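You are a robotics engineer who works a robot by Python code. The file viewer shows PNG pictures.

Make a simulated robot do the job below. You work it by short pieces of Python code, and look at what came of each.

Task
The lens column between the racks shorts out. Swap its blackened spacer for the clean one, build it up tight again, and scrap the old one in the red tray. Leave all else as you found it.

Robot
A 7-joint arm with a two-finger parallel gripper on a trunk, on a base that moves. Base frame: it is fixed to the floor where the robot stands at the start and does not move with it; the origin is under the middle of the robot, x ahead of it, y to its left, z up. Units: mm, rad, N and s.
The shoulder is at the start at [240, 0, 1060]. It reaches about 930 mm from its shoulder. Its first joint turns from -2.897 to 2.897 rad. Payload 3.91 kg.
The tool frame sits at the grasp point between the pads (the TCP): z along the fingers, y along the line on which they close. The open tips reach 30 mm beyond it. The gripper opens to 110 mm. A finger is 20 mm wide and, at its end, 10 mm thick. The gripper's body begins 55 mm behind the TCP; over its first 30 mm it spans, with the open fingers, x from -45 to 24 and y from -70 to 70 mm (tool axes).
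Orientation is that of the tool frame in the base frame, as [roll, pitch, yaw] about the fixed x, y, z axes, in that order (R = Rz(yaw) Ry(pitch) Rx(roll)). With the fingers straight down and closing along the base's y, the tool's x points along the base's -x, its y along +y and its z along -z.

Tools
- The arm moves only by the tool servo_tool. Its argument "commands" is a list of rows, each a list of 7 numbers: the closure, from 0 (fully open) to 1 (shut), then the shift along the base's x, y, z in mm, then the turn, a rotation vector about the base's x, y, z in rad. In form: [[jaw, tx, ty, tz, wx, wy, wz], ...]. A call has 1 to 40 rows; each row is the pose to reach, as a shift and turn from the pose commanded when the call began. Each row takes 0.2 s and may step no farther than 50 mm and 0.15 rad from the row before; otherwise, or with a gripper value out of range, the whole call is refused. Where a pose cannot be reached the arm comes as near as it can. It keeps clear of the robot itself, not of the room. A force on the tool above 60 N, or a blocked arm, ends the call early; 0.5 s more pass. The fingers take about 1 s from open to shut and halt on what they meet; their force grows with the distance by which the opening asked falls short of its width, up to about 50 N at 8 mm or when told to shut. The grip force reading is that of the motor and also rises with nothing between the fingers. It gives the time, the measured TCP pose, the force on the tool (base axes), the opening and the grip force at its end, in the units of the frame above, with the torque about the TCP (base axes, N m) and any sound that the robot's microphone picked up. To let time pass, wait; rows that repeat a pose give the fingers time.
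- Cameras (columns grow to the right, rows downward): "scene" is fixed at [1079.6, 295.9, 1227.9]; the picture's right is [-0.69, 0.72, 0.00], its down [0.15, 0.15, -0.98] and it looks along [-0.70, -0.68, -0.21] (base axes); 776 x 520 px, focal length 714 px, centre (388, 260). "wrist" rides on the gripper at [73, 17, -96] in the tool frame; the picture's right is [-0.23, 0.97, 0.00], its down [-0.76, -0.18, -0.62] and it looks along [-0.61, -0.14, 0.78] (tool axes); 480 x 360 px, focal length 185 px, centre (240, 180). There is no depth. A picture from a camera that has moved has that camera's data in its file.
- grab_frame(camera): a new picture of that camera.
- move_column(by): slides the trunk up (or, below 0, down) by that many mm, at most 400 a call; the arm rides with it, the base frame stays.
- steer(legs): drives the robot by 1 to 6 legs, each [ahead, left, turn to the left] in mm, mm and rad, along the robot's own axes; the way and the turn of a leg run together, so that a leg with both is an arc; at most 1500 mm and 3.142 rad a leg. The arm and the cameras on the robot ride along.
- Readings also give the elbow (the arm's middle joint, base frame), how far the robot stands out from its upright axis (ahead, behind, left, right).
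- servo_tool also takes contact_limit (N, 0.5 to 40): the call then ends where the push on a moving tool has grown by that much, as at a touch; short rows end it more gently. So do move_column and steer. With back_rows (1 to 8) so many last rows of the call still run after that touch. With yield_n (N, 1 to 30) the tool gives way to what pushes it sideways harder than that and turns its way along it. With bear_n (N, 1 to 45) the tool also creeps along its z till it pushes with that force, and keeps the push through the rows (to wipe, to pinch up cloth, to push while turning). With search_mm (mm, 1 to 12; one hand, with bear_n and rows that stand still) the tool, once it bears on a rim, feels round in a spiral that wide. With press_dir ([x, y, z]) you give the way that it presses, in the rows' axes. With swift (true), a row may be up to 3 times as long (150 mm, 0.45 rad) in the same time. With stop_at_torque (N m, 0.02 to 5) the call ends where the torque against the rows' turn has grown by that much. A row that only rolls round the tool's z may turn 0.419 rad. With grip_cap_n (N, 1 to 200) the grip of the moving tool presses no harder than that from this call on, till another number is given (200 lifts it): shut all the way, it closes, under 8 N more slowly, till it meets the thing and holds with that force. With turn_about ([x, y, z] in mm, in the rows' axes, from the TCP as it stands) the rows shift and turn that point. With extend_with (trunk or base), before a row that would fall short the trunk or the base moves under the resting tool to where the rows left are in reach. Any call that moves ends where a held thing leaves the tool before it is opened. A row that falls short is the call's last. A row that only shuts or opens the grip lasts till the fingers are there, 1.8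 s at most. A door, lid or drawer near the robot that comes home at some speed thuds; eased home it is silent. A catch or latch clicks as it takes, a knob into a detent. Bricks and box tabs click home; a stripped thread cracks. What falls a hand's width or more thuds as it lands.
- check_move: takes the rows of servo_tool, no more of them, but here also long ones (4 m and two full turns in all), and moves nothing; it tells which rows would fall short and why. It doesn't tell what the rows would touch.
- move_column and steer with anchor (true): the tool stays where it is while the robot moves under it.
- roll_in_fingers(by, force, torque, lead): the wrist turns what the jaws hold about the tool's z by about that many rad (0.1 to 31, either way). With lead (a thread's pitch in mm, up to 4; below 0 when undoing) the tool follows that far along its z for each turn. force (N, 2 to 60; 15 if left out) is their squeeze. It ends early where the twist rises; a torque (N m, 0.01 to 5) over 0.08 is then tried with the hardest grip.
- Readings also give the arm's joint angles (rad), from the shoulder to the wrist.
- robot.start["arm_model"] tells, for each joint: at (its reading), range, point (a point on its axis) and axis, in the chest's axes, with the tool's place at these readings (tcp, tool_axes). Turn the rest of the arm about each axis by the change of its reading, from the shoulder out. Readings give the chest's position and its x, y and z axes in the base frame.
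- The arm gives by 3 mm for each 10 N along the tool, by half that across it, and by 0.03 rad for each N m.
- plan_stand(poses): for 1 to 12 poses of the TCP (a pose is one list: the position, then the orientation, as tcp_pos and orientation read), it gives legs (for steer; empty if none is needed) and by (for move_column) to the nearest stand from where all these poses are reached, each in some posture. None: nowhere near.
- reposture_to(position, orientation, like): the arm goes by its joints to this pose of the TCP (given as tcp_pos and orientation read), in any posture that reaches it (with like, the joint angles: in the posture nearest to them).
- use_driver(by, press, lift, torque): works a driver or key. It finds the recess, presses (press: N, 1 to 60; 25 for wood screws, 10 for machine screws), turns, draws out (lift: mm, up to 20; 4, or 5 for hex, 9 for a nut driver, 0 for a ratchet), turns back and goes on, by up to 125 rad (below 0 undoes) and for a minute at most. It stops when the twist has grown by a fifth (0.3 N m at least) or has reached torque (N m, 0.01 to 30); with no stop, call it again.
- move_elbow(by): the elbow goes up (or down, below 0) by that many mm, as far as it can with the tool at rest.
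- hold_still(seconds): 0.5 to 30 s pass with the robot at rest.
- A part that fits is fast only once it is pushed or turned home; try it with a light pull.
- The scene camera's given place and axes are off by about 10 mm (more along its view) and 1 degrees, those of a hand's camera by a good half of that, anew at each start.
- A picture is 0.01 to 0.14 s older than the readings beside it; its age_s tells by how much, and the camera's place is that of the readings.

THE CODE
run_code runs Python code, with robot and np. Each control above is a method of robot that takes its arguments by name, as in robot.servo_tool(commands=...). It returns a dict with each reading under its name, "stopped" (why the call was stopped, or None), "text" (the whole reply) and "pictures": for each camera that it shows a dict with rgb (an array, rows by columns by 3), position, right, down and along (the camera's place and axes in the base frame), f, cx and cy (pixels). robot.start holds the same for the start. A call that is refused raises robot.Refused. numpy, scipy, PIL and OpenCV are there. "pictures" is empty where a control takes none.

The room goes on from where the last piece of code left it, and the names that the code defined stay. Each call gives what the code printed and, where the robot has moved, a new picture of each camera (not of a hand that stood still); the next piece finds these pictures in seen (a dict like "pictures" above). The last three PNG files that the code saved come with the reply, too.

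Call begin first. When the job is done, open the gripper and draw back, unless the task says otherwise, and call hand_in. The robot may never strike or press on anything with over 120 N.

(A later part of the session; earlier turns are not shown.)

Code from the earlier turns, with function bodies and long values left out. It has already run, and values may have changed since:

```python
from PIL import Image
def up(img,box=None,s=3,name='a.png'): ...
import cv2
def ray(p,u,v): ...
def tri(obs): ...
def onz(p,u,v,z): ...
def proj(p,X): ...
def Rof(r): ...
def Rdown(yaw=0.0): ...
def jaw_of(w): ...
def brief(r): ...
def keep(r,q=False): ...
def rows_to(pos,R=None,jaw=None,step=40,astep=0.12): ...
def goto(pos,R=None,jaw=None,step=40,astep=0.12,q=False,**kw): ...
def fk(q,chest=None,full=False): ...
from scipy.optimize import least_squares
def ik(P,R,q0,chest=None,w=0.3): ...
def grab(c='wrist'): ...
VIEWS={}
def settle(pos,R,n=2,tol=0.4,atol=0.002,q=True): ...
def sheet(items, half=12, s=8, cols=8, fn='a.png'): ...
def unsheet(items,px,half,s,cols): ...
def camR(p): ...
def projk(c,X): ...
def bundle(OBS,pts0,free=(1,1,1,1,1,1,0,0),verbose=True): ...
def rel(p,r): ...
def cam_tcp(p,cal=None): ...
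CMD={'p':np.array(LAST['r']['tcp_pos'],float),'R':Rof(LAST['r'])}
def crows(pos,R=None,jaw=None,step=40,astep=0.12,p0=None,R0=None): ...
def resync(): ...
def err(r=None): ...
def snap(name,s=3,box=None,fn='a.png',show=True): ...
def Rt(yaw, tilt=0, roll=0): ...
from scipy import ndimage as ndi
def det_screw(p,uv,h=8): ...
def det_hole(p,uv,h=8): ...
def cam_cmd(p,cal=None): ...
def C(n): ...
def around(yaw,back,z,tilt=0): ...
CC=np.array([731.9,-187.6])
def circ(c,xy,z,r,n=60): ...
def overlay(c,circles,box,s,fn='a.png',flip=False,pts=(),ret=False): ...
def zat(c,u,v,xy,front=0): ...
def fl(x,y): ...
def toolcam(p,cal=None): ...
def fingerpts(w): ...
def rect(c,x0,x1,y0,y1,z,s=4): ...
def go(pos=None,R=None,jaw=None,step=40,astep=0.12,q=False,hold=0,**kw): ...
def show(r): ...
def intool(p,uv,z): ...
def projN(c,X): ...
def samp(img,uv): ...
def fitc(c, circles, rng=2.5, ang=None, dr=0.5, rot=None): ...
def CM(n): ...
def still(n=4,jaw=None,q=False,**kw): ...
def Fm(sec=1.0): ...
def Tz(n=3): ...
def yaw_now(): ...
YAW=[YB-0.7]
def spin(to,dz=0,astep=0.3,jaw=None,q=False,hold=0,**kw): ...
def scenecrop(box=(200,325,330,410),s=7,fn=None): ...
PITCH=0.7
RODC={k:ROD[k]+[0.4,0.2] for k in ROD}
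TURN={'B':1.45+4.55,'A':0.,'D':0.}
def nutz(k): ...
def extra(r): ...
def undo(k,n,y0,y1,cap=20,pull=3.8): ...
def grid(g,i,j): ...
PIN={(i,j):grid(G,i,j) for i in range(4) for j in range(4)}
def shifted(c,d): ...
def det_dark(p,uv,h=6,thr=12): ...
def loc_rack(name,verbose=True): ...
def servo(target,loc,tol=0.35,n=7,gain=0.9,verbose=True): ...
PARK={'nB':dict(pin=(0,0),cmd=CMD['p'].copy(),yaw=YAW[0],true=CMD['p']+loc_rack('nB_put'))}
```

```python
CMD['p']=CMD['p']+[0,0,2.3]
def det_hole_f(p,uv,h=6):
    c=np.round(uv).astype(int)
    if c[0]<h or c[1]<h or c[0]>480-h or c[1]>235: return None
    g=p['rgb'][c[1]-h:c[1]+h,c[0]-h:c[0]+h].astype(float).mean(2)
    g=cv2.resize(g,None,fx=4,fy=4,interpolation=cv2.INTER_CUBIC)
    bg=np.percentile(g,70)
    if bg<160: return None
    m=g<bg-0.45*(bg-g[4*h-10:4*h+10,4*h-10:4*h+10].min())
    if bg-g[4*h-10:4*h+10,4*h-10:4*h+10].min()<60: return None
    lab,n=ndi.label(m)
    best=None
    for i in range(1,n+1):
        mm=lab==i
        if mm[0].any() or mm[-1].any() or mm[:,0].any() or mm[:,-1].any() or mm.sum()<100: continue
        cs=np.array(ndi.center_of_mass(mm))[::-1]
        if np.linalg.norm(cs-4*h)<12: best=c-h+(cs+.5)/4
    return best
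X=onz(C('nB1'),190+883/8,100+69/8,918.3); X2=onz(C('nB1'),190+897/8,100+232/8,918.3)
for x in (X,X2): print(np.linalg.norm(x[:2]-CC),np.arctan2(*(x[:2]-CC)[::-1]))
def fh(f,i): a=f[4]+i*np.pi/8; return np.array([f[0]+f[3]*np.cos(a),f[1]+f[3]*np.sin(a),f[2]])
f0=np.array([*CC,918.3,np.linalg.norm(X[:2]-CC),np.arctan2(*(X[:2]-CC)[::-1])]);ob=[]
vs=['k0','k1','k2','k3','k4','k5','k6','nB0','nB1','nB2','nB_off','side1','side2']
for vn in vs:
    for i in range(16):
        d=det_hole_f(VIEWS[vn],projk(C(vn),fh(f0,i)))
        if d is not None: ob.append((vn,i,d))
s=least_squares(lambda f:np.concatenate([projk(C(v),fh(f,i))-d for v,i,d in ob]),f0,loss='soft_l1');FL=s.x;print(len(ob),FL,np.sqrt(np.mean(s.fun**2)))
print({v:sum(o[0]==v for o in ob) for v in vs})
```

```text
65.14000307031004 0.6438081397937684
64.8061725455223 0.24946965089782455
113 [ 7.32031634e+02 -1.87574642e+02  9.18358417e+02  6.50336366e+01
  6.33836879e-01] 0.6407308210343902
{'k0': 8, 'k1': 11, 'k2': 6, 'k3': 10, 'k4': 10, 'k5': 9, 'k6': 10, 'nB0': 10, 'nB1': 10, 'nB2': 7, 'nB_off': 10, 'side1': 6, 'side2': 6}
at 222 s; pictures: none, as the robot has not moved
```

```python
CC=FL[:2].copy(); A0=-0.152
ROD={k:CC+30*np.array([np.cos(A0+a),np.sin(A0+a)]) for k,a in (('A',0),('B',2*np.pi/3),('D',-2*np.pi/3))}; print(ROD)
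def loc_col(name,verbose=True):
    p=VIEWS[name];c=CM(name);d=np.zeros(3)
    for it in range(2):
        ob=[]
        for i in range(16):
            uv=det_hole_f(p,projk(shifted(c,d),fh(FL,i)))
            if uv is not None: ob.append((fh(FL,i),uv))
        if len(ob)<3:
            if it==0: d=p['tcp']-p['cp']; continue
            print('few holes'); return d
        s=least_squares(lambda d:np.concatenate([projk(shifted(c,d),X)-uv for X,uv in ob]+[(d-(p['tcp']-p['cp']))*0.15]),d,loss='soft_l1',f_scale=0.5);d=s.x
    if verbose: print('true-cmd',d.round(2),'n',len(ob),'rms',np.sqrt(np.mean(s.fun**2)).round(2),'reading',(p['tcp']-p['cp']).round(1))
    return d
for v in ['k2','k3','k4','k5','k6','nB0','nB1']:
    d=loc_col(v); c=shifted(CM(v),d)
    print(v,'hub',fitc(c,[(CC,1021.3,7),(CC,1021.3,3.8)]),[(k,fitc(c,[(ROD[k],1025.3,9)])) for k in ('ABD' if v[0]=='k' else 'B')])
def transit(xy,yaw=None,z=1090,jaw=None):
    if CMD['p'][2]<z-1: go([*CMD['p'][:2],z],q=True)
    if yaw is not None and abs(yaw-YAW[0])>1e-3: spin(yaw,astep=0.35,q=True,jaw=jaw)
    go([*xy,z],q=True,jaw=jaw)
transit(ROD['A'],-3.3); go([*ROD['A'],1060],hold=1)
snap('t',show=False); d=loc_col('t'); c=shifted(CM('t'),d); print(fitc(c,[(ROD['A'],1025.3,9)]))
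overlay(c,[(ROD[k],1025.3,9) for k in 'AD']+[(CC,1021.3,7)],(190,100,310,220),8,pts=[[*ROD[k],1025] for k in 'ABD'])
```

```text
{'A': array([ 761.6857408 , -192.11710309]), 'B': array([ 721.13846753, -159.62220148]), 'D': array([ 713.27069388, -210.98462099])}
true-cmd [-1.08 -0.55 -1.81] n 8 rms 0.55 reading [-1.8 -0.8 -0.3]
k2 hub [-0.25  0.35] [('A', array([-0.25,  0.4 ])), ('B', array([-0.6 ,  0.35])), ('D', array([-0.25,  0.15]))]
true-cmd [-1.56 -1.9  -1.97] n 10 rms 0.48 reading [-1.7 -1.7 -0.6]
k3 hub [ 0.05 -0.05] [('A', array([ 0.15, -0.  ])), ('B', array([-0.35,  0.15])), ('D', array([ 0.4, -0.3]))]
true-cmd [-0.99 -2.77 -0.73] n 10 rms 0.31 reading [-1.4 -2.4 -0.7]
k4 hub [ 0.25 -0.25] [('A', array([ 0.45, -0.05])), ('B', array([-0. , -0.4])), ('D', array([ 0.55, -0.4 ]))]
true-cmd [-0.25 -1.55 -0.7 ] n 9 rms 0.42 reading [-0.8 -2.2 -0.4]
k5 hub [0.35 0.15] [('A', array([2.15, 0.15])), ('B', array([ 0.3 , -0.25])), ('D', array([1.  , 0.05]))]
true-cmd [-0.25 -2.2  -0.64] n 10 rms 0.77 reading [-0.2 -1.7 -1. ]
k6 hub [ 0.6 -0.4] [('A', array([ 0.6, -0.6])), ('B', array([ 0.4, -1. ])), ('D', array([ 0.95, -0.8 ]))]
true-cmd [-0.38  0.98 -0.02] n 10 rms 0.14 reading [0.8 0.5 1.2]
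nB0 hub [-0.05  0.25] [('B', array([0.1, 0.2]))]
true-cmd [-0.46  1.09  0.39] n 10 rms 0.13 reading [-0.6  0.9  1. ]
nB1 hub [-0.2  0.2] [('B', array([-0.15,  0.05]))]
t227.7 tcp [763.1, -191.9, 1060.4] err [1.4 0.2 0.4] [ 0.0004 -0.0011  0.0014] F [0.1, 0.0, 0.6] T [0.0, -0.01, -0.01] open 28.3 gf 0.1 j7 1.007
true-cmd [ 1.43  0.99 -0.01] n 9 rms 0.33 reading [1.4 0.2 0.4]
[ 0.35 -0.15]
at 228 s; pictures: scene, wrist, a.png
```

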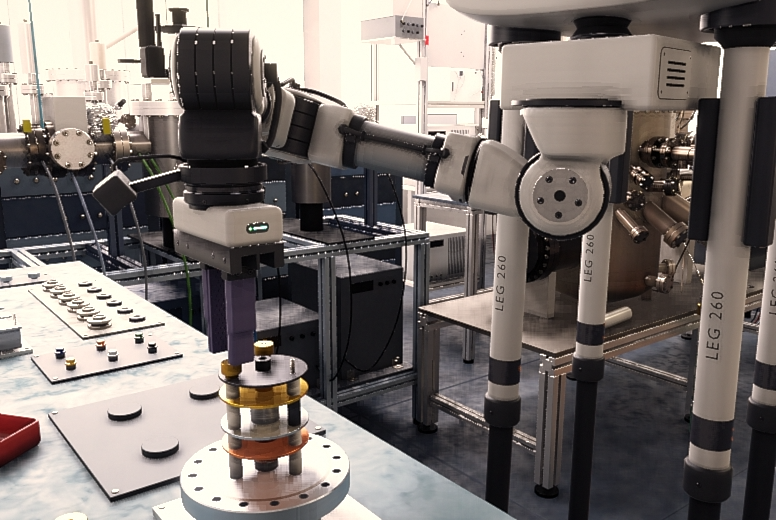

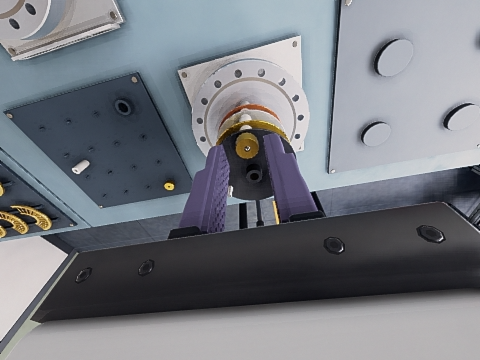

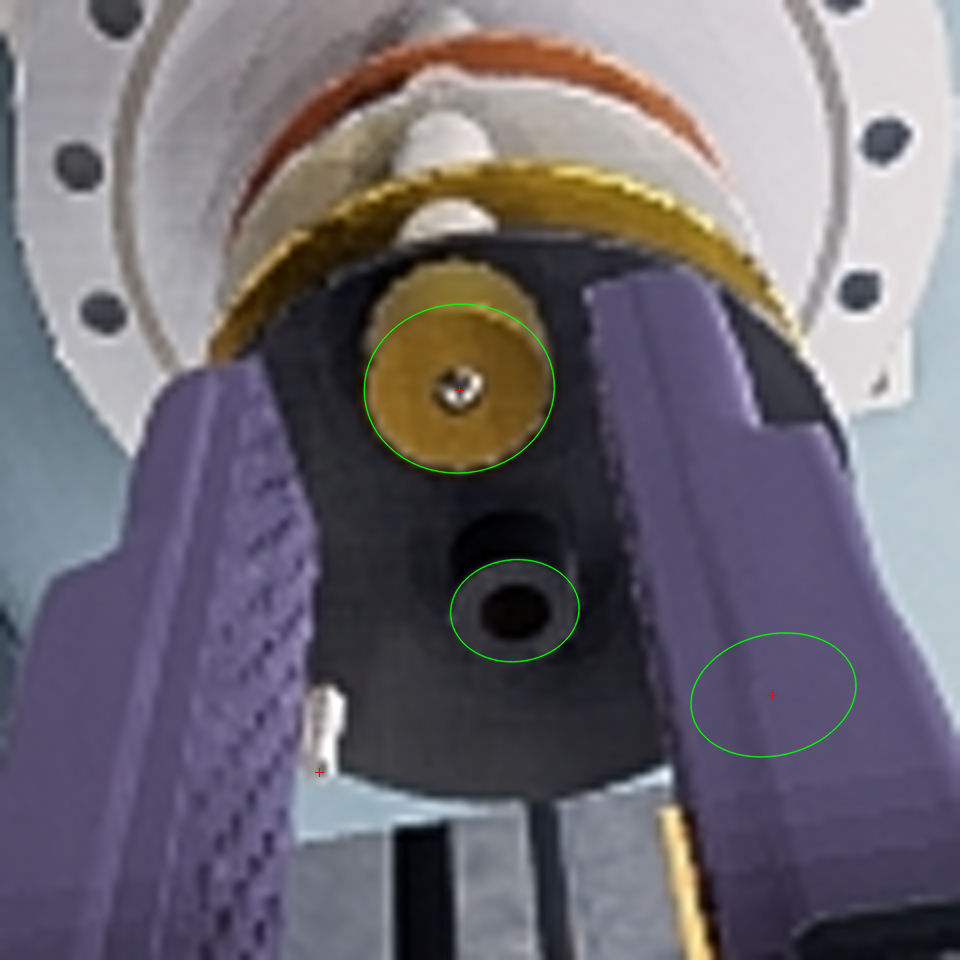

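```python
RODC['A']=ROD['A']-[0.9,0.6]; Z0=1046
spin(-4.05,q=True); go([*RODC['A'],Z0],step=5,hold=1)
still(5,1.0,grip_cap_n=40)
print('T0',Tz(4))
for th in (0.08,0.12,0.18,0.25,0.35):
    y=YAW[0]; r=spin(y+0.2,astep=0.01,stop_at_torque=th); TURN['A']+=YAW[0]-y
    print(th,'Tz',Tz(3))
    if not r['stopped']: break
```

```text
t229.7 tcp [762.0, -193.3, 1045.8] err [ 1.2 -0.6 -0.2] [-0.0004 -0.0011  0.0044] F [-0.8, 0.4, -0.3] T [-0.03, 0.02, 0.03] open 28.3 gf 0.1 j7 1.738
t231.4 tcp [761.7, -192.4, 1045.5] err [ 0.9  0.3 -0.5] [-0.0005 -0.0075  0.0034] F [2.01, 1.6, 0.06] T [0.03, -0.04, -0.03] open 16.3 gf 35.7 j7 1.738
T0 -0.0125
yaw -3.85 t240.6 tcp [761.7, -192.4, 1045.5] err [ 0.9  0.3 -0.5] [-0.002  -0.0048  0.0024] F [-0.5, 3.4, 1.8] T [0.13, -0.07, 0.0] open 16.3 gf 35.1 j7 1.546
0.08 Tz 1.1564823173178713e-18
at 242 s; pictures: scene, wrist
```

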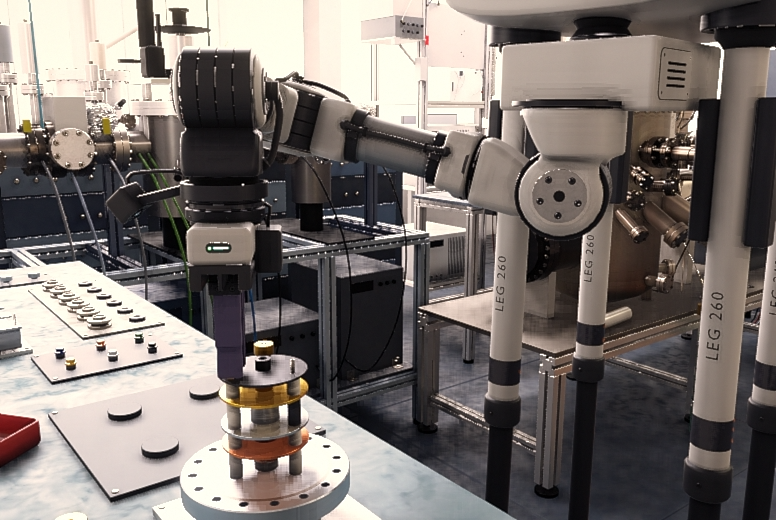

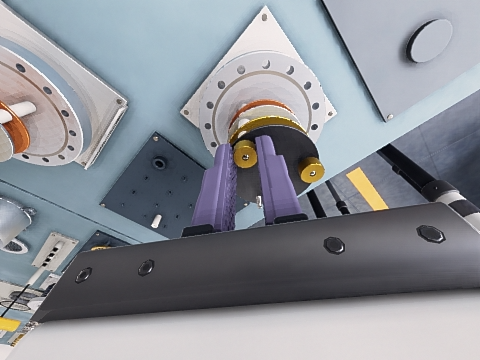

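```python
still(2,1.0,grip_cap_n=20,q=True)
y=YAW[0]; spin(0.4,dz=(0.4-y)/2/np.pi*PITCH,astep=0.35,hold=2); TURN['A']+=0.4-y
still(2,jaw_of(26),q=True); go([*RODC['A'],1055],q=True)
if undo('A',7,-4.05,0.4):
    r=go(CMD['p']+[0,0,12],step=2,hold=1,contact_limit=8)
    print(r['opening'])
p=snap('nA_off',8,(200,110,300,210),'b.png')
scenecrop((200,305,330,410),fn='a.png');
```

```text
yaw 0.40 t245.9 tcp [762.6, -191.7, 1046.7] err [1.8 1.  0.2] [ 0.0031 -0.0063  0.0016] F [4.34, 3.35, 0.66] T [0.03, -0.08, -0.04] open 16.9 gf 21.4 j7 -2.674
A turns 1.42 F [5.82 1.96 0.14] T 0.0 pull [ 4.89  1.42 -7.59] open 16.9 z 1047.4 []
A turns 2.12 F [5.45 2.42 0.05] T 0.0 pull [ 4.12  1.87 -5.9 ] open 17.0 z 1047.6 []
A turns 2.83 F [1.9  2.11 0.37] T -0.01 pull [ 2.39  1.89 -7.52] open 16.7 z 1049.1 []
A turns 3.54 F [ 0.01  0.01 -0.01] T 0.04 pull [-1.08  0.21 -8.85] open 16.7 z 1049.1 []
A turns 4.25 F [0.29 0.03 2.79] T -0.04 pull [ 0.46  0.46 -0.44] open 17.2 z 1052.7 []
free?
t304.8 tcp [761.0, -193.2, 1064.9] err [ 0.2 -0.5  0.1] [ 0.0011  0.0015 -0.0014] F [-0.9, 0.3, -1.4] T [-0.03, 0.0, 0.03] open 17.2 gf 16.2 j7 -2.683
17.2
at 305 s; pictures: scene, wrist, b.png, a.png
```

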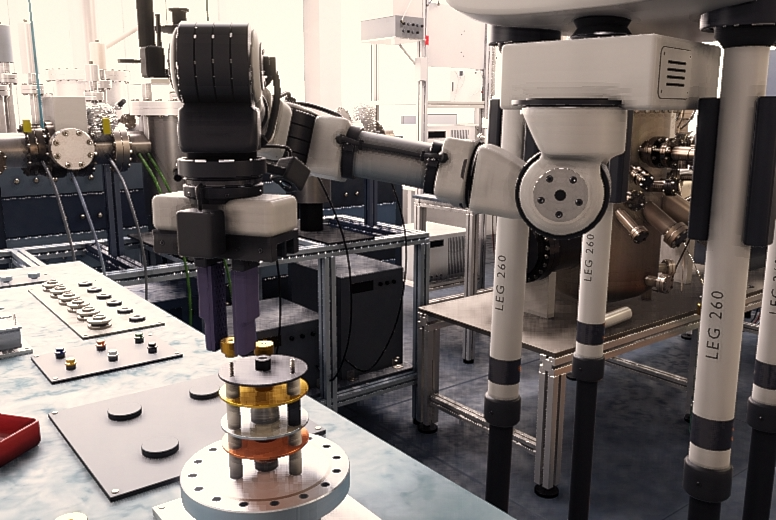

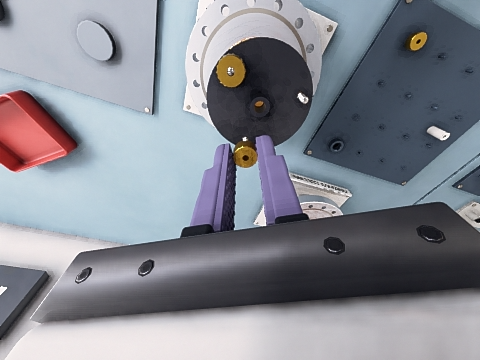

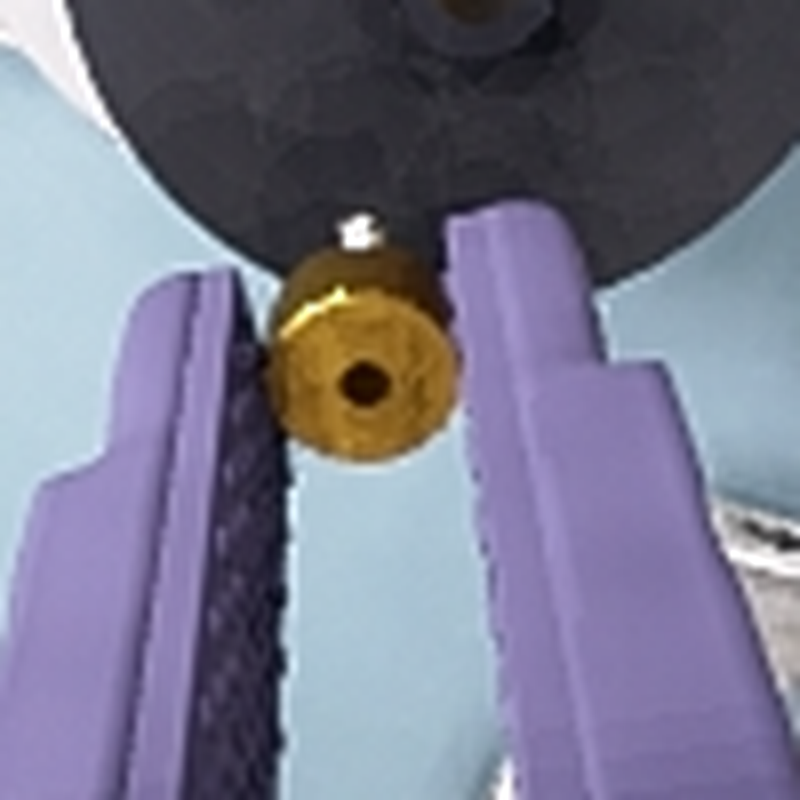

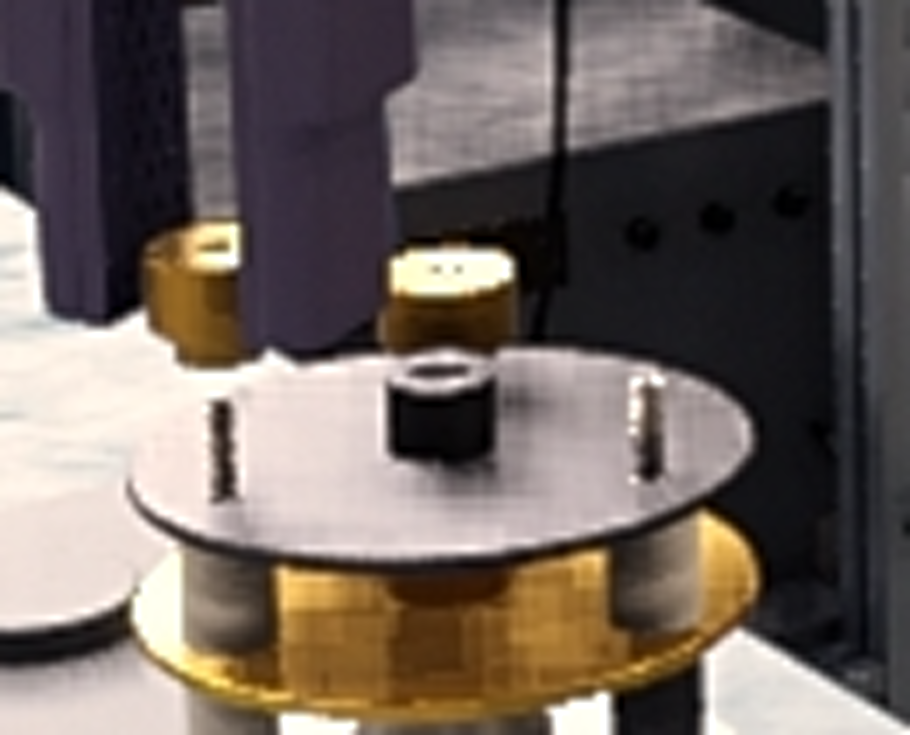

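```python
def truepos(loc,verbose=False):
    snap('t',show=False); d=loc('t',verbose); return CMD['p']+d
def down(z,limit=5,step=1.0,q=True):
    # guarded descent; keeps the commanded height honest by the reading's change only coarsely
    return go([*CMD['p'][:2],z],step=step,contact_limit=limit,q=q)
def settle_on(fmin=2.5,nmax=14,dz=0.7):
    for i in range(nmax):
        r=go(CMD['p']-[0,0,dz],hold=2,q=True)
        if r['mean force'][2]>fmin: break
    return r
def park(pin,zseat,off=(0,0),yaw=-0.45,openw=28,pinh=8):
    tgt=PIN[pin]-Rt(yaw).apply([*off,0])[:2]
    transit(tgt,yaw); go([*tgt,zseat+30],q=True); go([*tgt,zseat+pinh+6],step=6,hold=1,q=True)
    P=truepos(loc_rack,True); go(CMD['p']+[*(tgt-P[:2]),zseat+pinh+2.5-P[2]],hold=1,q=True)
    for att in range(3):
        servo(tgt,loc_rack,tol=0.5,n=5,gain=0.7)
        z=CMD['p'][2]; r=down(z-pinh-1,limit=6)
        r=settle_on(); P=truepos(loc_rack); show(r); print('at',P.round(1),'seat',zseat)
        if P[2]<zseat+3: return P
        go(CMD['p']+[0,0,7],q=True,hold=1); go(CMD['p']-[0,0,3],q=True,hold=1)
    raise RuntimeError('not seated')
def release(w,lift=30,back=0.8):
    go(CMD['p']+[0,0,back],hold=1,q=True); still(3,jaw_of(w),q=True)
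    go(CMD['p']+[0,0,lift],step=8,hold=1)
P=park((0,1),901); PARK['nA']=dict(pin=(0,1),true=P)
release(28); snap('t',6,(160,60,340,200)); loc_rack('t');
```

```text
true-cmd [ 0.67 -0.04 -1.25] n 7 rms 0.77
  e [-0.02  0.89] d [ 0.69 -0.93  0.15]
  e [ 0.4  -0.27] d [ 0.28 -0.39 -0.72]
t317.6 tcp [673.2, 50.6, 900.8] err [-0.1  0.3  0.5] [0.0008 0.0007 0.0004] F [1.53, -2.68, 3.77] T [-0.1, -0.01, 0.01] open 17.2 gf 15.7 j7 -1.119
at [673.6  49.6 901.9] seat 901
t320.7 tcp [673.3, 49.2, 929.5] err [ 0.  -1.1 -1.6] [ 0.0023  0.0011 -0.0006] F [0.3, -1.4, -0.2] T [-0.04, -0.01, 0.01] open 28.2 gf 0.1 j7 -1.131
true-cmd [ 0.25 -0.67 -0.89] n 10 rms 0.7
at 321 s; pictures: scene, wrist, a.png
```

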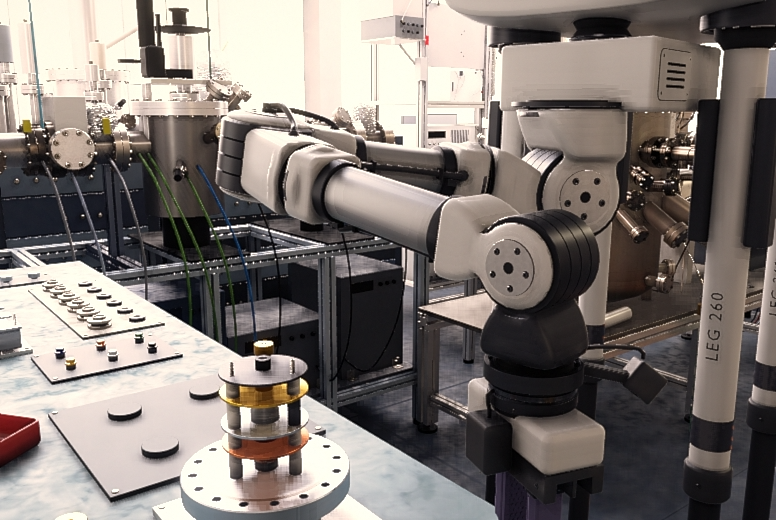

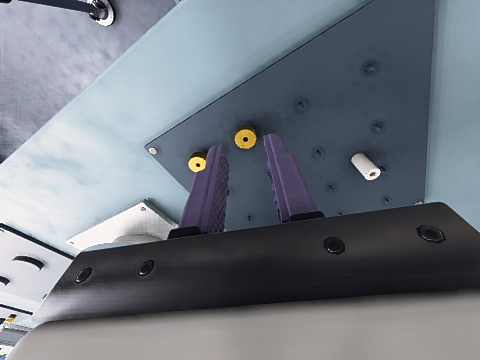

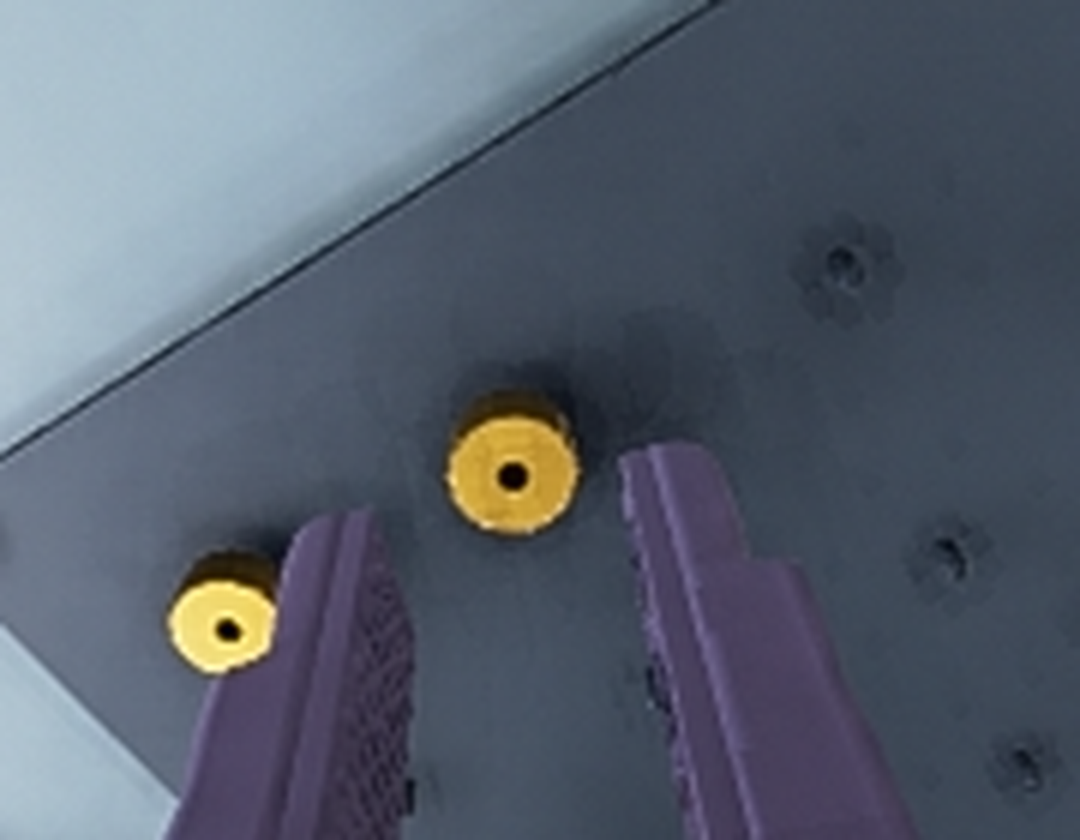

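```python
transit(ROD['D'],-2.24); go([*ROD['D'],1058],hold=1)
snap('t',show=False); d1=loc_col('t')
spin(-5.1,astep=0.35,q=True); snap('t',show=False); d2=loc_col('t')
RODC['D']=ROD['D']-((d1+d2)/2)[:2]; Z0=1046-(d1[2]+d2[2])/2; print(RODC['D']-ROD['D'],Z0)
if undo('D',7,-5.1,0.3):
    r=go(CMD['p']+[0,0,12],step=2,hold=1,contact_limit=8)
    print(r['opening'])
p=snap('nD_off',8,(200,110,300,210),'b.png')
scenecrop((200,305,330,410),fn='a.png');
```

```text
t326.4 tcp [713.1, -209.8, 1057.9] err [-0.2  1.2 -0.1] [0.0032 0.0008 0.0014] F [0.3, 0.2, 0.3] T [0.02, 0.0, -0.03] open 28.2 gf 0.1 j7 -0.042
true-cmd [-0.37  1.98 -2.18] n 4 rms 0.25 reading [-0.2  1.2 -0.1]
true-cmd [ 0.1 -1.4 -0.1] n 11 rms 0.49 reading [-0.3 -1.1  0.1]
[ 0.13400483 -0.2920927 ] 1047.1440687341815
D turns 0.86 F [0.33 3.37 0.01] T -0.02 pull [ 1.75  2.33 -7.92] open 16.8 z 1047.1 []
D turns 1.72 F [-0.79 -0.44  0.38] T 0.01 pull [-0.79 -0.12 -8.44] open 16.8 z 1047.7 []
D turns 2.58 F [0.03 1.02 0.29] T 0.02 pull [ 1.62  2.18 -7.29] open 16.7 z 1047.9 []
D turns 3.44 F [2.3  2.11 2.83] T 0.03 pull [ 2.17  2.82 -6.77] open 17.0 z 1049.8 []
D turns 4.30 F [2.99 2.99 0.04] T 0.02 pull [ 2.49  2.39 -1.  ] open 17.0 z 1052.0 []
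free?
t387.0 tcp [713.9, -210.9, 1065.9] err [ 0.5  0.4 -0.1] [0.0003 0.0043 0.0036] F [-0.1, 0.3, 0.5] T [0.01, -0.02, 0.0] open 17.0 gf 18.2 j7 -2.569
17.0
at 387 s; pictures: scene, wrist, b.png, a.png
```

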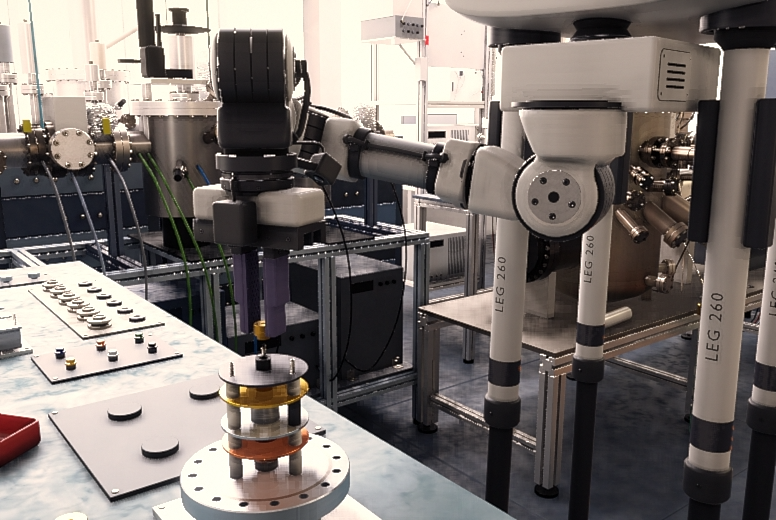

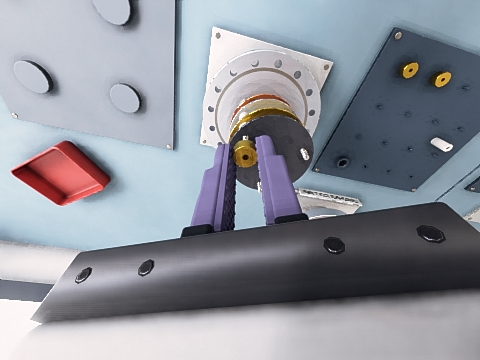

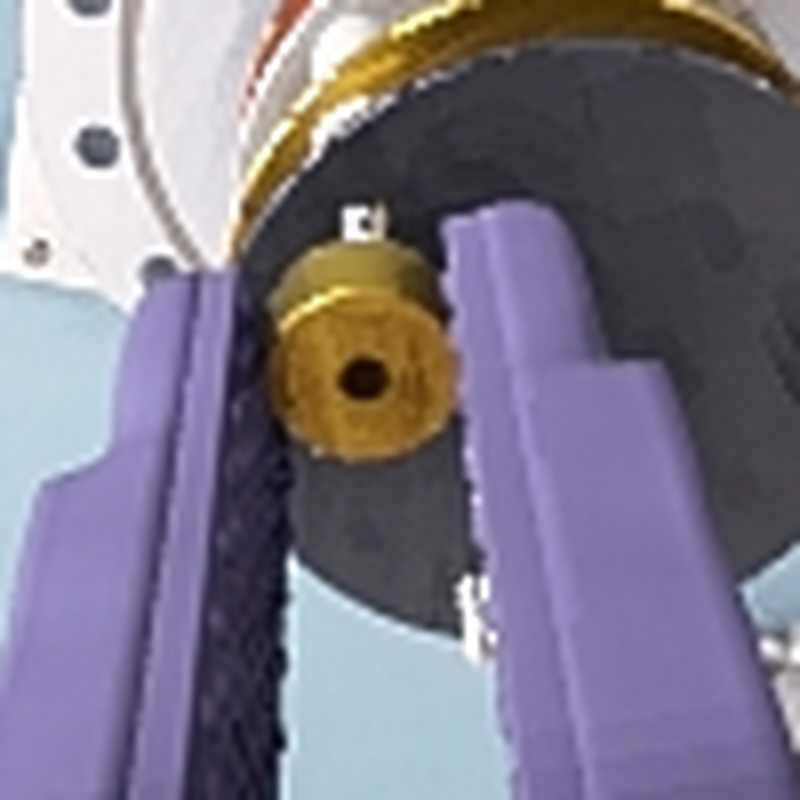

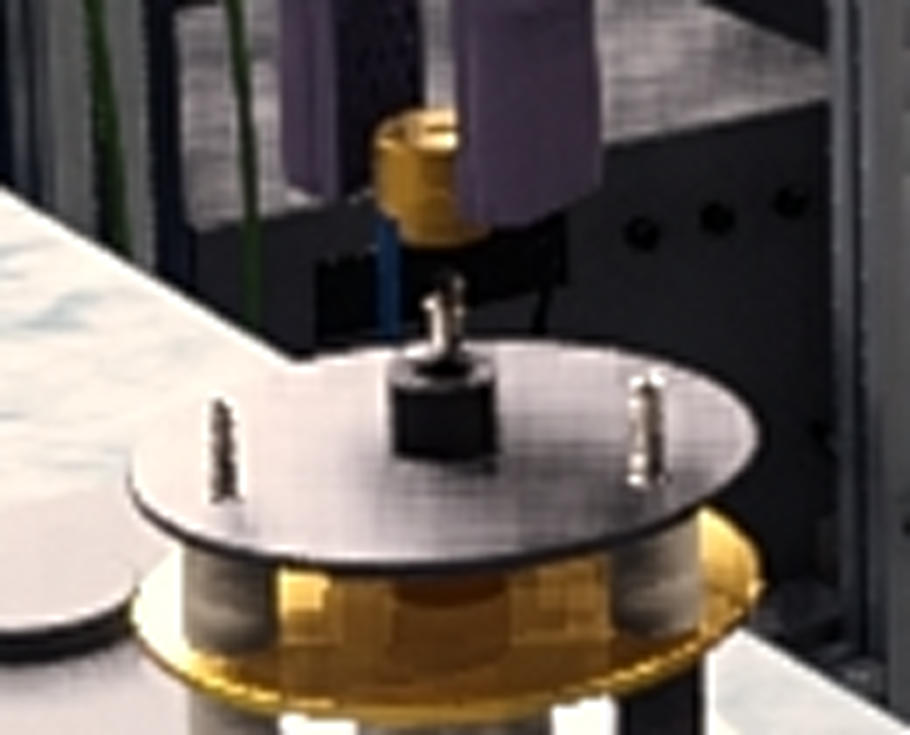

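```python
P=park((0,2),901.5); PARK['nD']=dict(pin=(0,2),true=P)
release(28); snap('t',6,(120,60,340,200)); loc_rack('t');
transit(CC,-0.45,z=1100); go([*CC,1075],hold=1); snap('top0',show=False); d=loc_col('top0')
overlay(shifted(CM('top0'),d),[(CC,1011.3,39),(CC,1021.3,7)],(180,70,320,210),7,pts=[[*ROD[k],1025] for k in 'ABD'],fn='b.png')
```

```text
true-cmd [-0.13 -0.96 -0.43] n 6 rms 0.87
  e [ 0.52 -0.55] d [-0.66 -0.41 -0.04]
  e [-0.21  0.18] d [-0.29 -0.76 -0.39]
t399.4 tcp [682.3, 98.9, 902.0] err [ 0.3 -0.8  1.4] [-0.0014  0.0007  0.0014] F [-0.2, -0.88, 2.63] T [-0.03, -0.01, 0.01] open 17.0 gf 17.4 j7 -1.087
at [681.6  99.3 901.9] seat 901.5
t402.4 tcp [681.6, 99.8, 932.4] err [-0.4  0.1  1. ] [-0.0014  0.0007  0.0014] F [-0.3, -0.1, 0.1] T [0.01, 0.05, 0.02] open 27.7 gf 0.0 j7 -1.094
true-cmd [-0.82  0.56  0.46] n 8 rms 1.65
t406.8 tcp [733.6, -186.4, 1073.9] err [ 1.6  1.2 -1.1] [-0.0014  0.0007  0.0014] F [0.1, 0.5, 0.2] T [-0.02, -0.02, 0.02] open 27.7 gf 0.0 j7 -1.796
true-cmd [ 0.86  0.66 -1.66] n 8 rms 0.4 reading [ 1.6  1.2 -1.1]
at 407 s; pictures: scene, wrist, a.png, b.png
```

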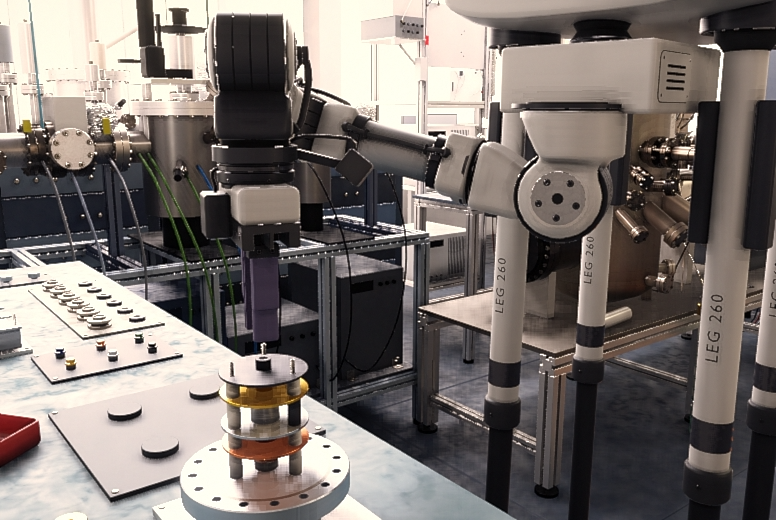

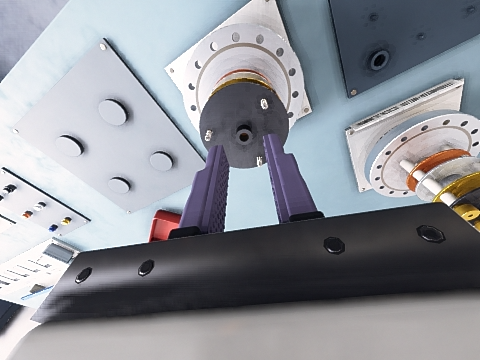

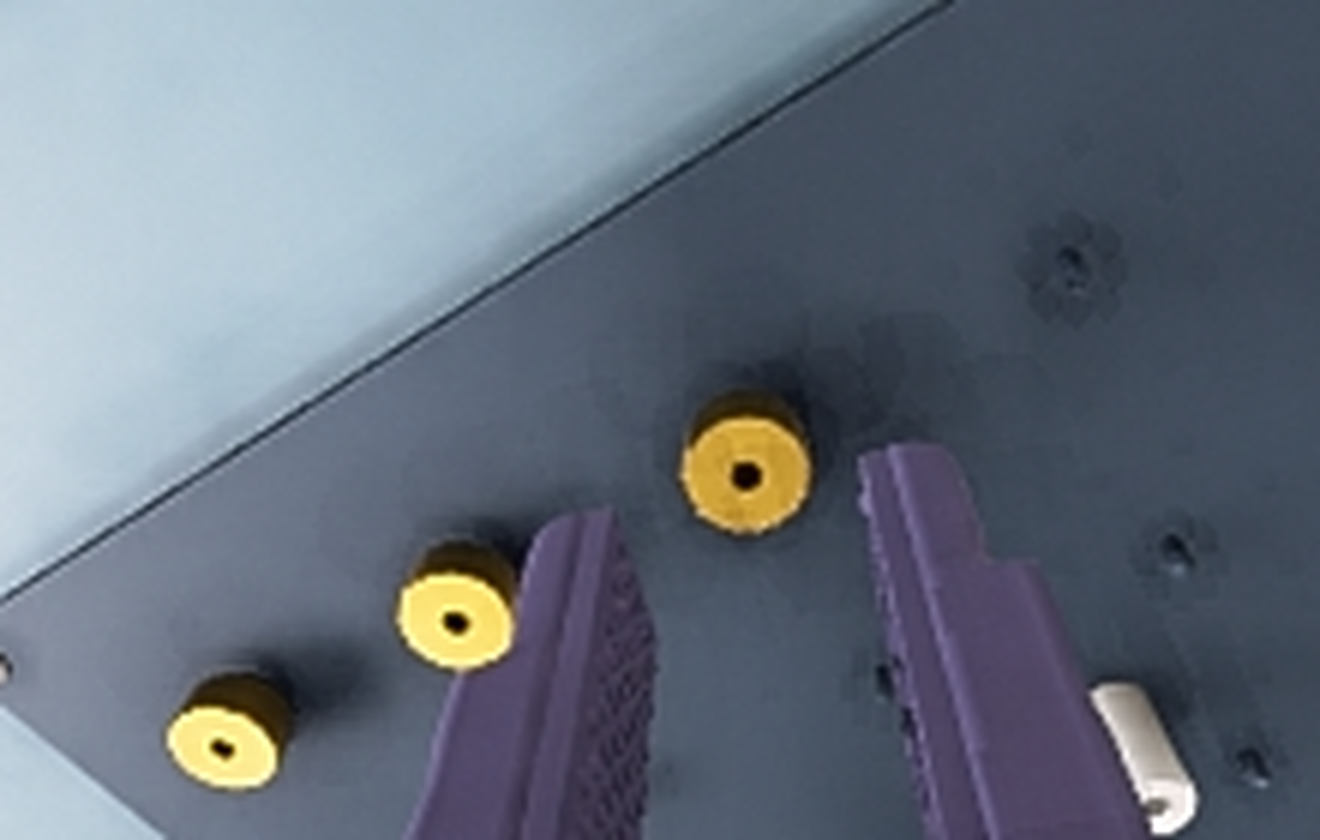

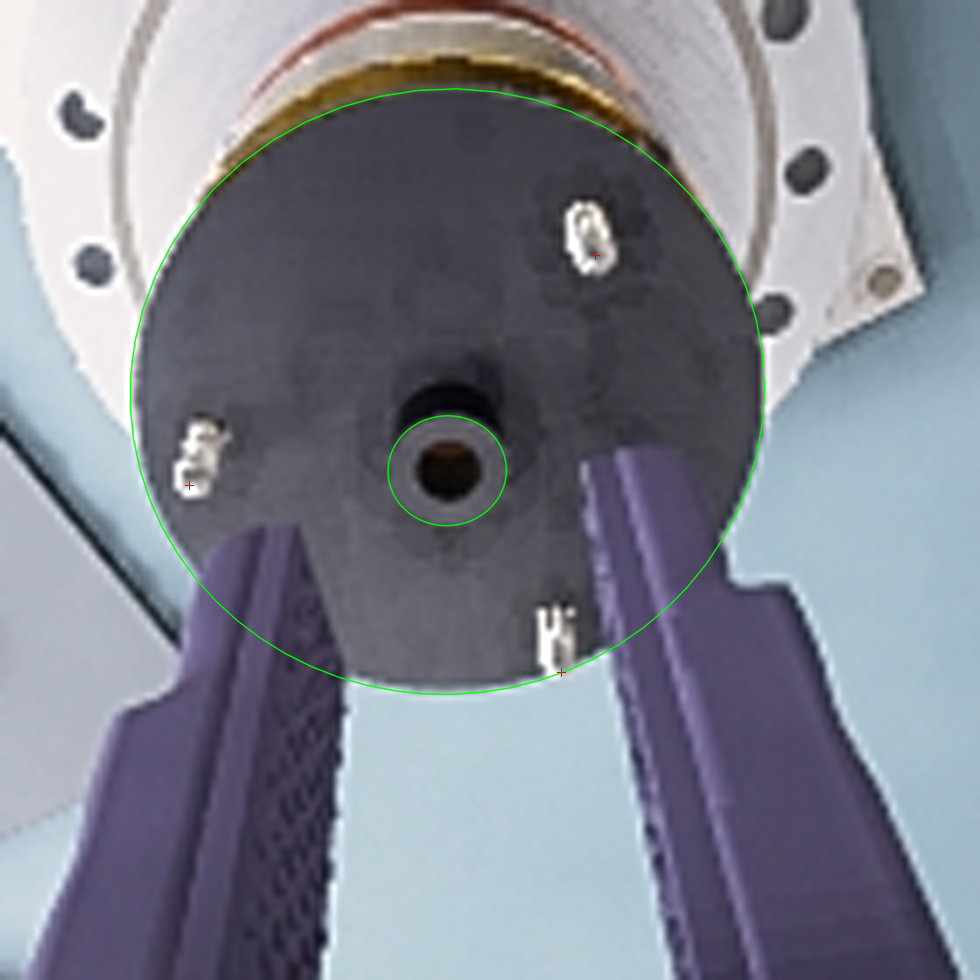

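```python
YP=A0-2*np.pi/3; print(YP)
transit([690,-430],YP,z=1090,jaw=jaw_of(60)); go([690,-430,1010],hold=1); snap('ped0',fn='a.png')
go([660,-450,980],hold=1);snap('ped1',show=False)
spin(-0.9,q=True,hold=1);snap('ped2',show=False)
spin(YP,q=True,hold=1)
Image.fromarray(np.hstack([rect(C(v),540,820,-600,-300,873,1.8) for v in ('ped0','ped1','ped2')])).save('b.png')
```

```text
-2.2463951023931954
t412.1 tcp [691.2, -429.4, 1009.6] err [ 1.2  0.6 -0.4] [ 0.0026 -0.      0.0008] F [0.4, -0.2, 0.6] T [-0.01, 0.01, 0.03] open 60.0 gf 0.0 j7 -0.635
t413.1 tcp [661.3, -450.2, 980.2] err [ 1.3 -0.2  0.2] [ 0.0026 -0.      0.0008] F [0.6, 0.3, -0.7] T [0.0, 0.02, 0.02] open 60.0 gf 0.1 j7 -0.688
at 416 s; pictures: scene, wrist, a.png, b.png
```

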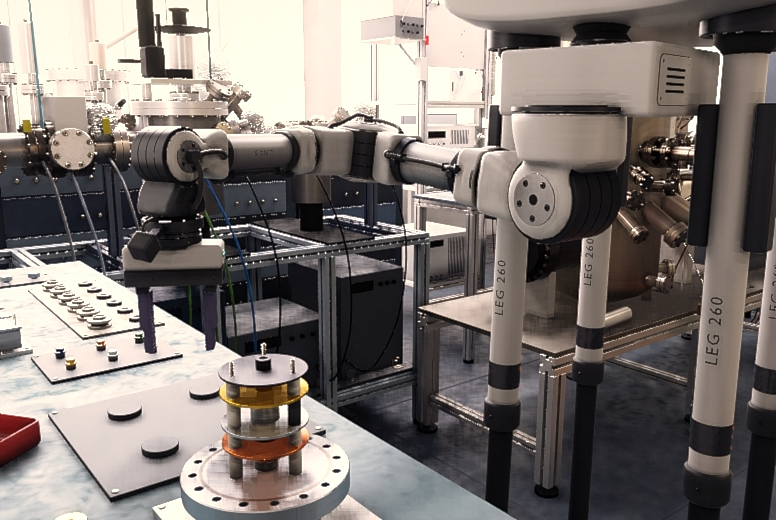

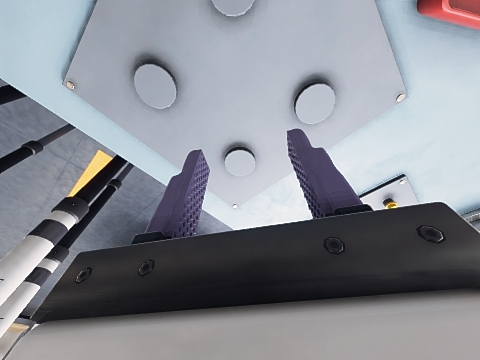

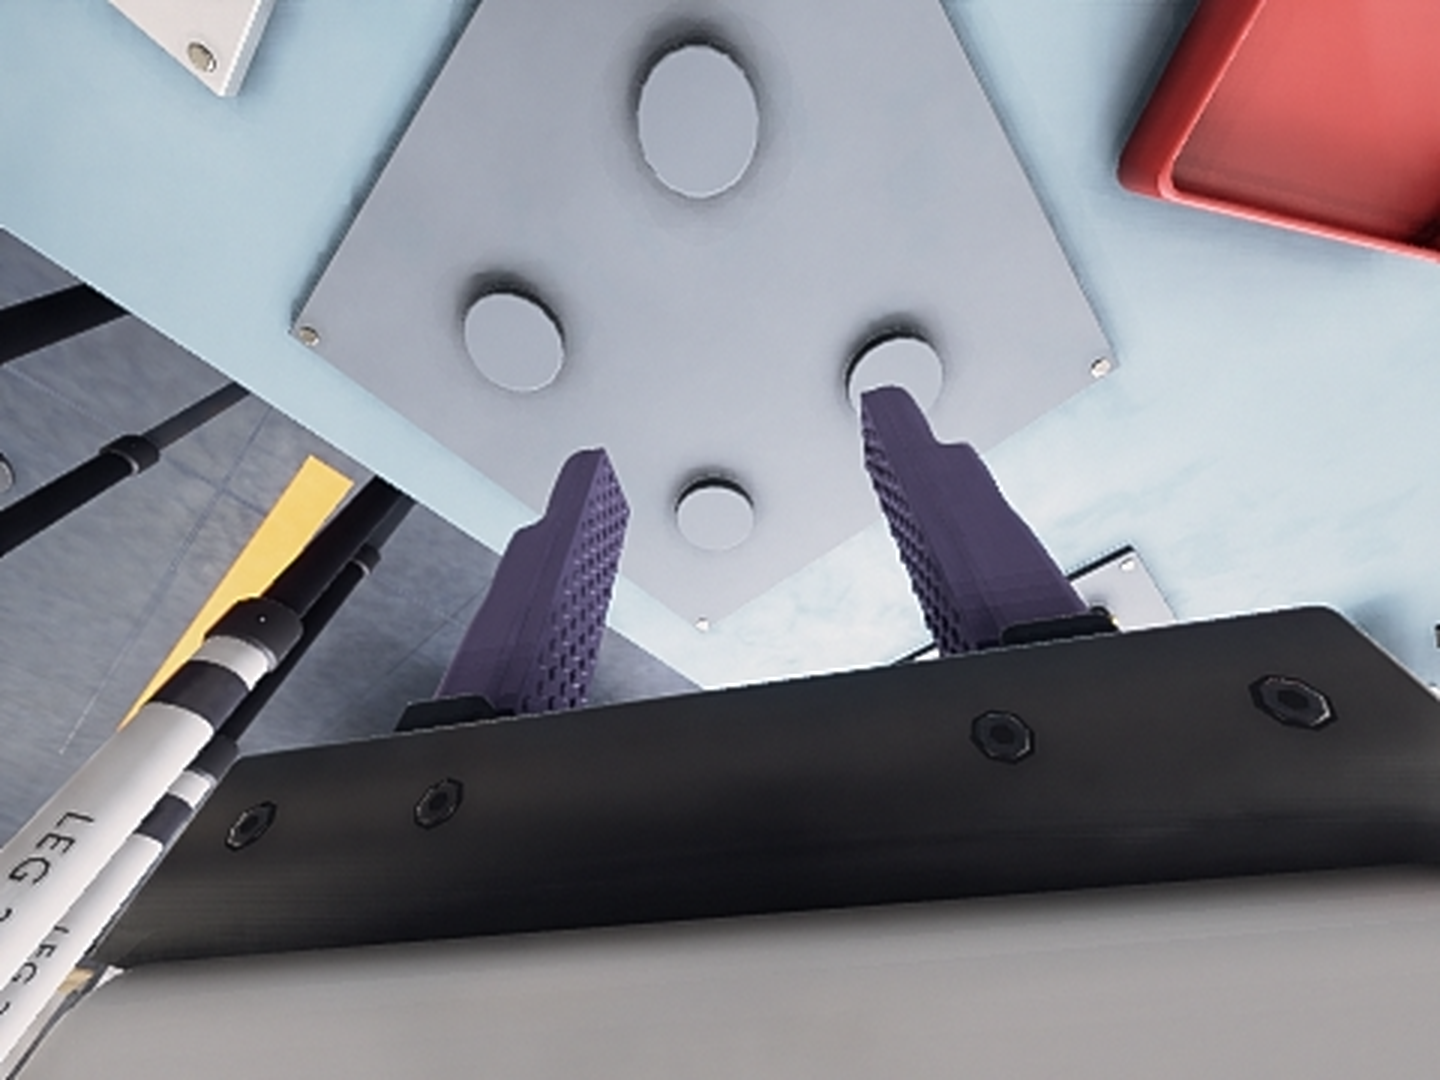

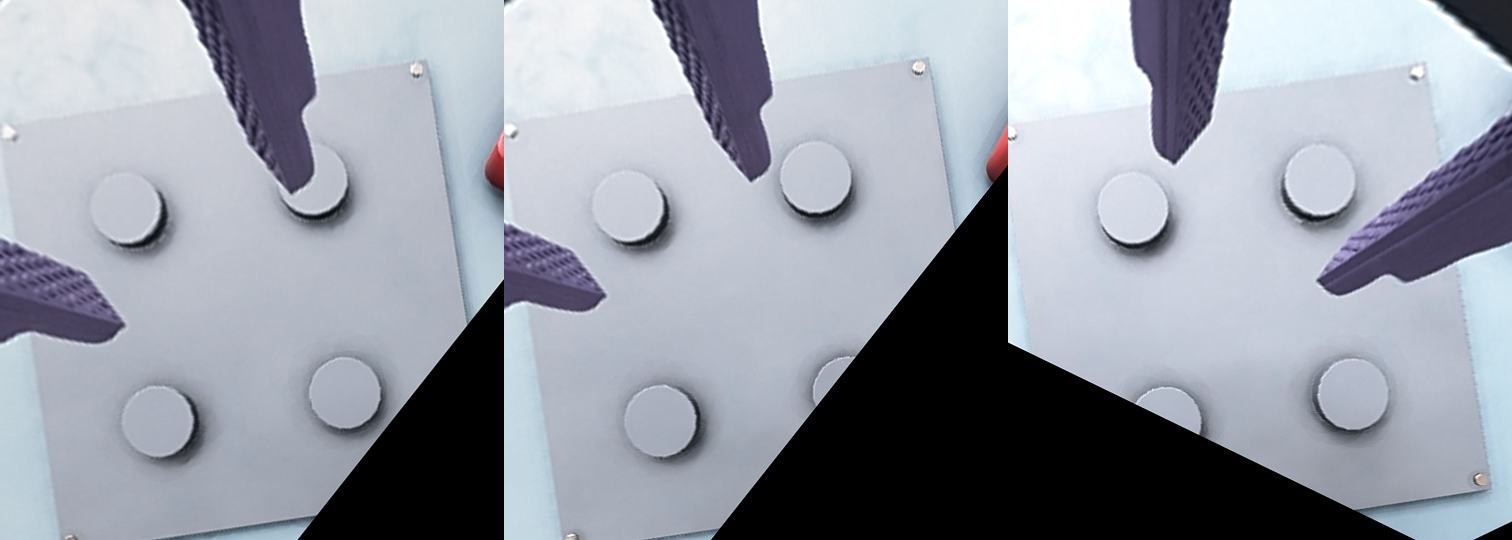

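```python
PED={1:np.array([627.8,-365.6]),2:np.array([731.7,-381.1]),3:np.array([610,-484.5]),4:np.array([713.3,-501])}
transit(CC,YP,jaw=jaw_of(22)); go([*CC,1062],hold=1)
snap('t',show=False); d=loc_col('t'); c=shifted(CM('t'),d); o=fitc(c,[(CC,1021.3,7),(CC,1021.3,3.8)]); o2=fitc(c,[(CC,1011.3,38.3)]); print('hub off',o,o2)
tg=CC+o2
go([*(tg-d[:2]),1048-d[2]],step=4,hold=1)
servo(tg,loc_col,tol=0.4,n=4)
P=truepos(loc_col,True)
go(CMD['p']+[0,0,1043.3-P[2]],step=2,hold=1)
snap('t',show=False); d=loc_col('t'); print(CMD['p']+d,tg)
overlay(shifted(CM('t'),d),[(tg,1011.3,38.3),(tg,1021.3,7)],(180,80,320,220),7,pts=[[*ROD[k],1025] for k in 'ABD'],fn='b.png')
scenecrop(fn='a.png');
```

```text
t420.3 tcp [731.8, -186.9, 1061.8] err [-0.2  0.7 -0.2] [0.0018 0.0006 0.0018] F [0.9, -0.4, -0.3] T [0.01, 0.03, -0.01] open 22.6 gf 0.1 j7 -0.047
true-cmd [ 0.89  1.47 -0.74] n 8 rms 0.24 reading [-0.2  0.7 -0.2]
hub off [-0.6   0.35] [0.25 1.1 ]
t421.5 tcp [731.7, -187.9, 1046.8] err [ 0.3  0.  -1.9] [0.0002 0.0019 0.0018] F [-1.0, -0.1, 0.0] T [0.03, 0.01, -0.03] open 22.6 gf 0.1 j7 -0.04
  e [1.17 0.96] d [-0.28  0.5  -2.06]
  e [0.19 0.04] d [-0.35  0.56 -1.8 ]
true-cmd [-0.31  0.59 -1.79] n 6 rms 0.27 reading [-0.4  0.9 -0.2]
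t422.7 tcp [732.3, -186.4, 1044.9] err [-0.1  0.7 -0.2] [0.0002 0.0019 0.0018] F [0.3, -0.1, -0.2] T [0.0, 0.0, 0.01] open 22.6 gf 0.0 j7 -0.038
true-cmd [-0.19  0.67 -0.94] n 5 rms 0.24 reading [-0.1  0.7 -0.2]
[ 732.25356336 -186.40002951 1044.15097489] [ 732.28163407 -186.47464185]
at 423 s; pictures: scene, wrist, b.png, a.png
```

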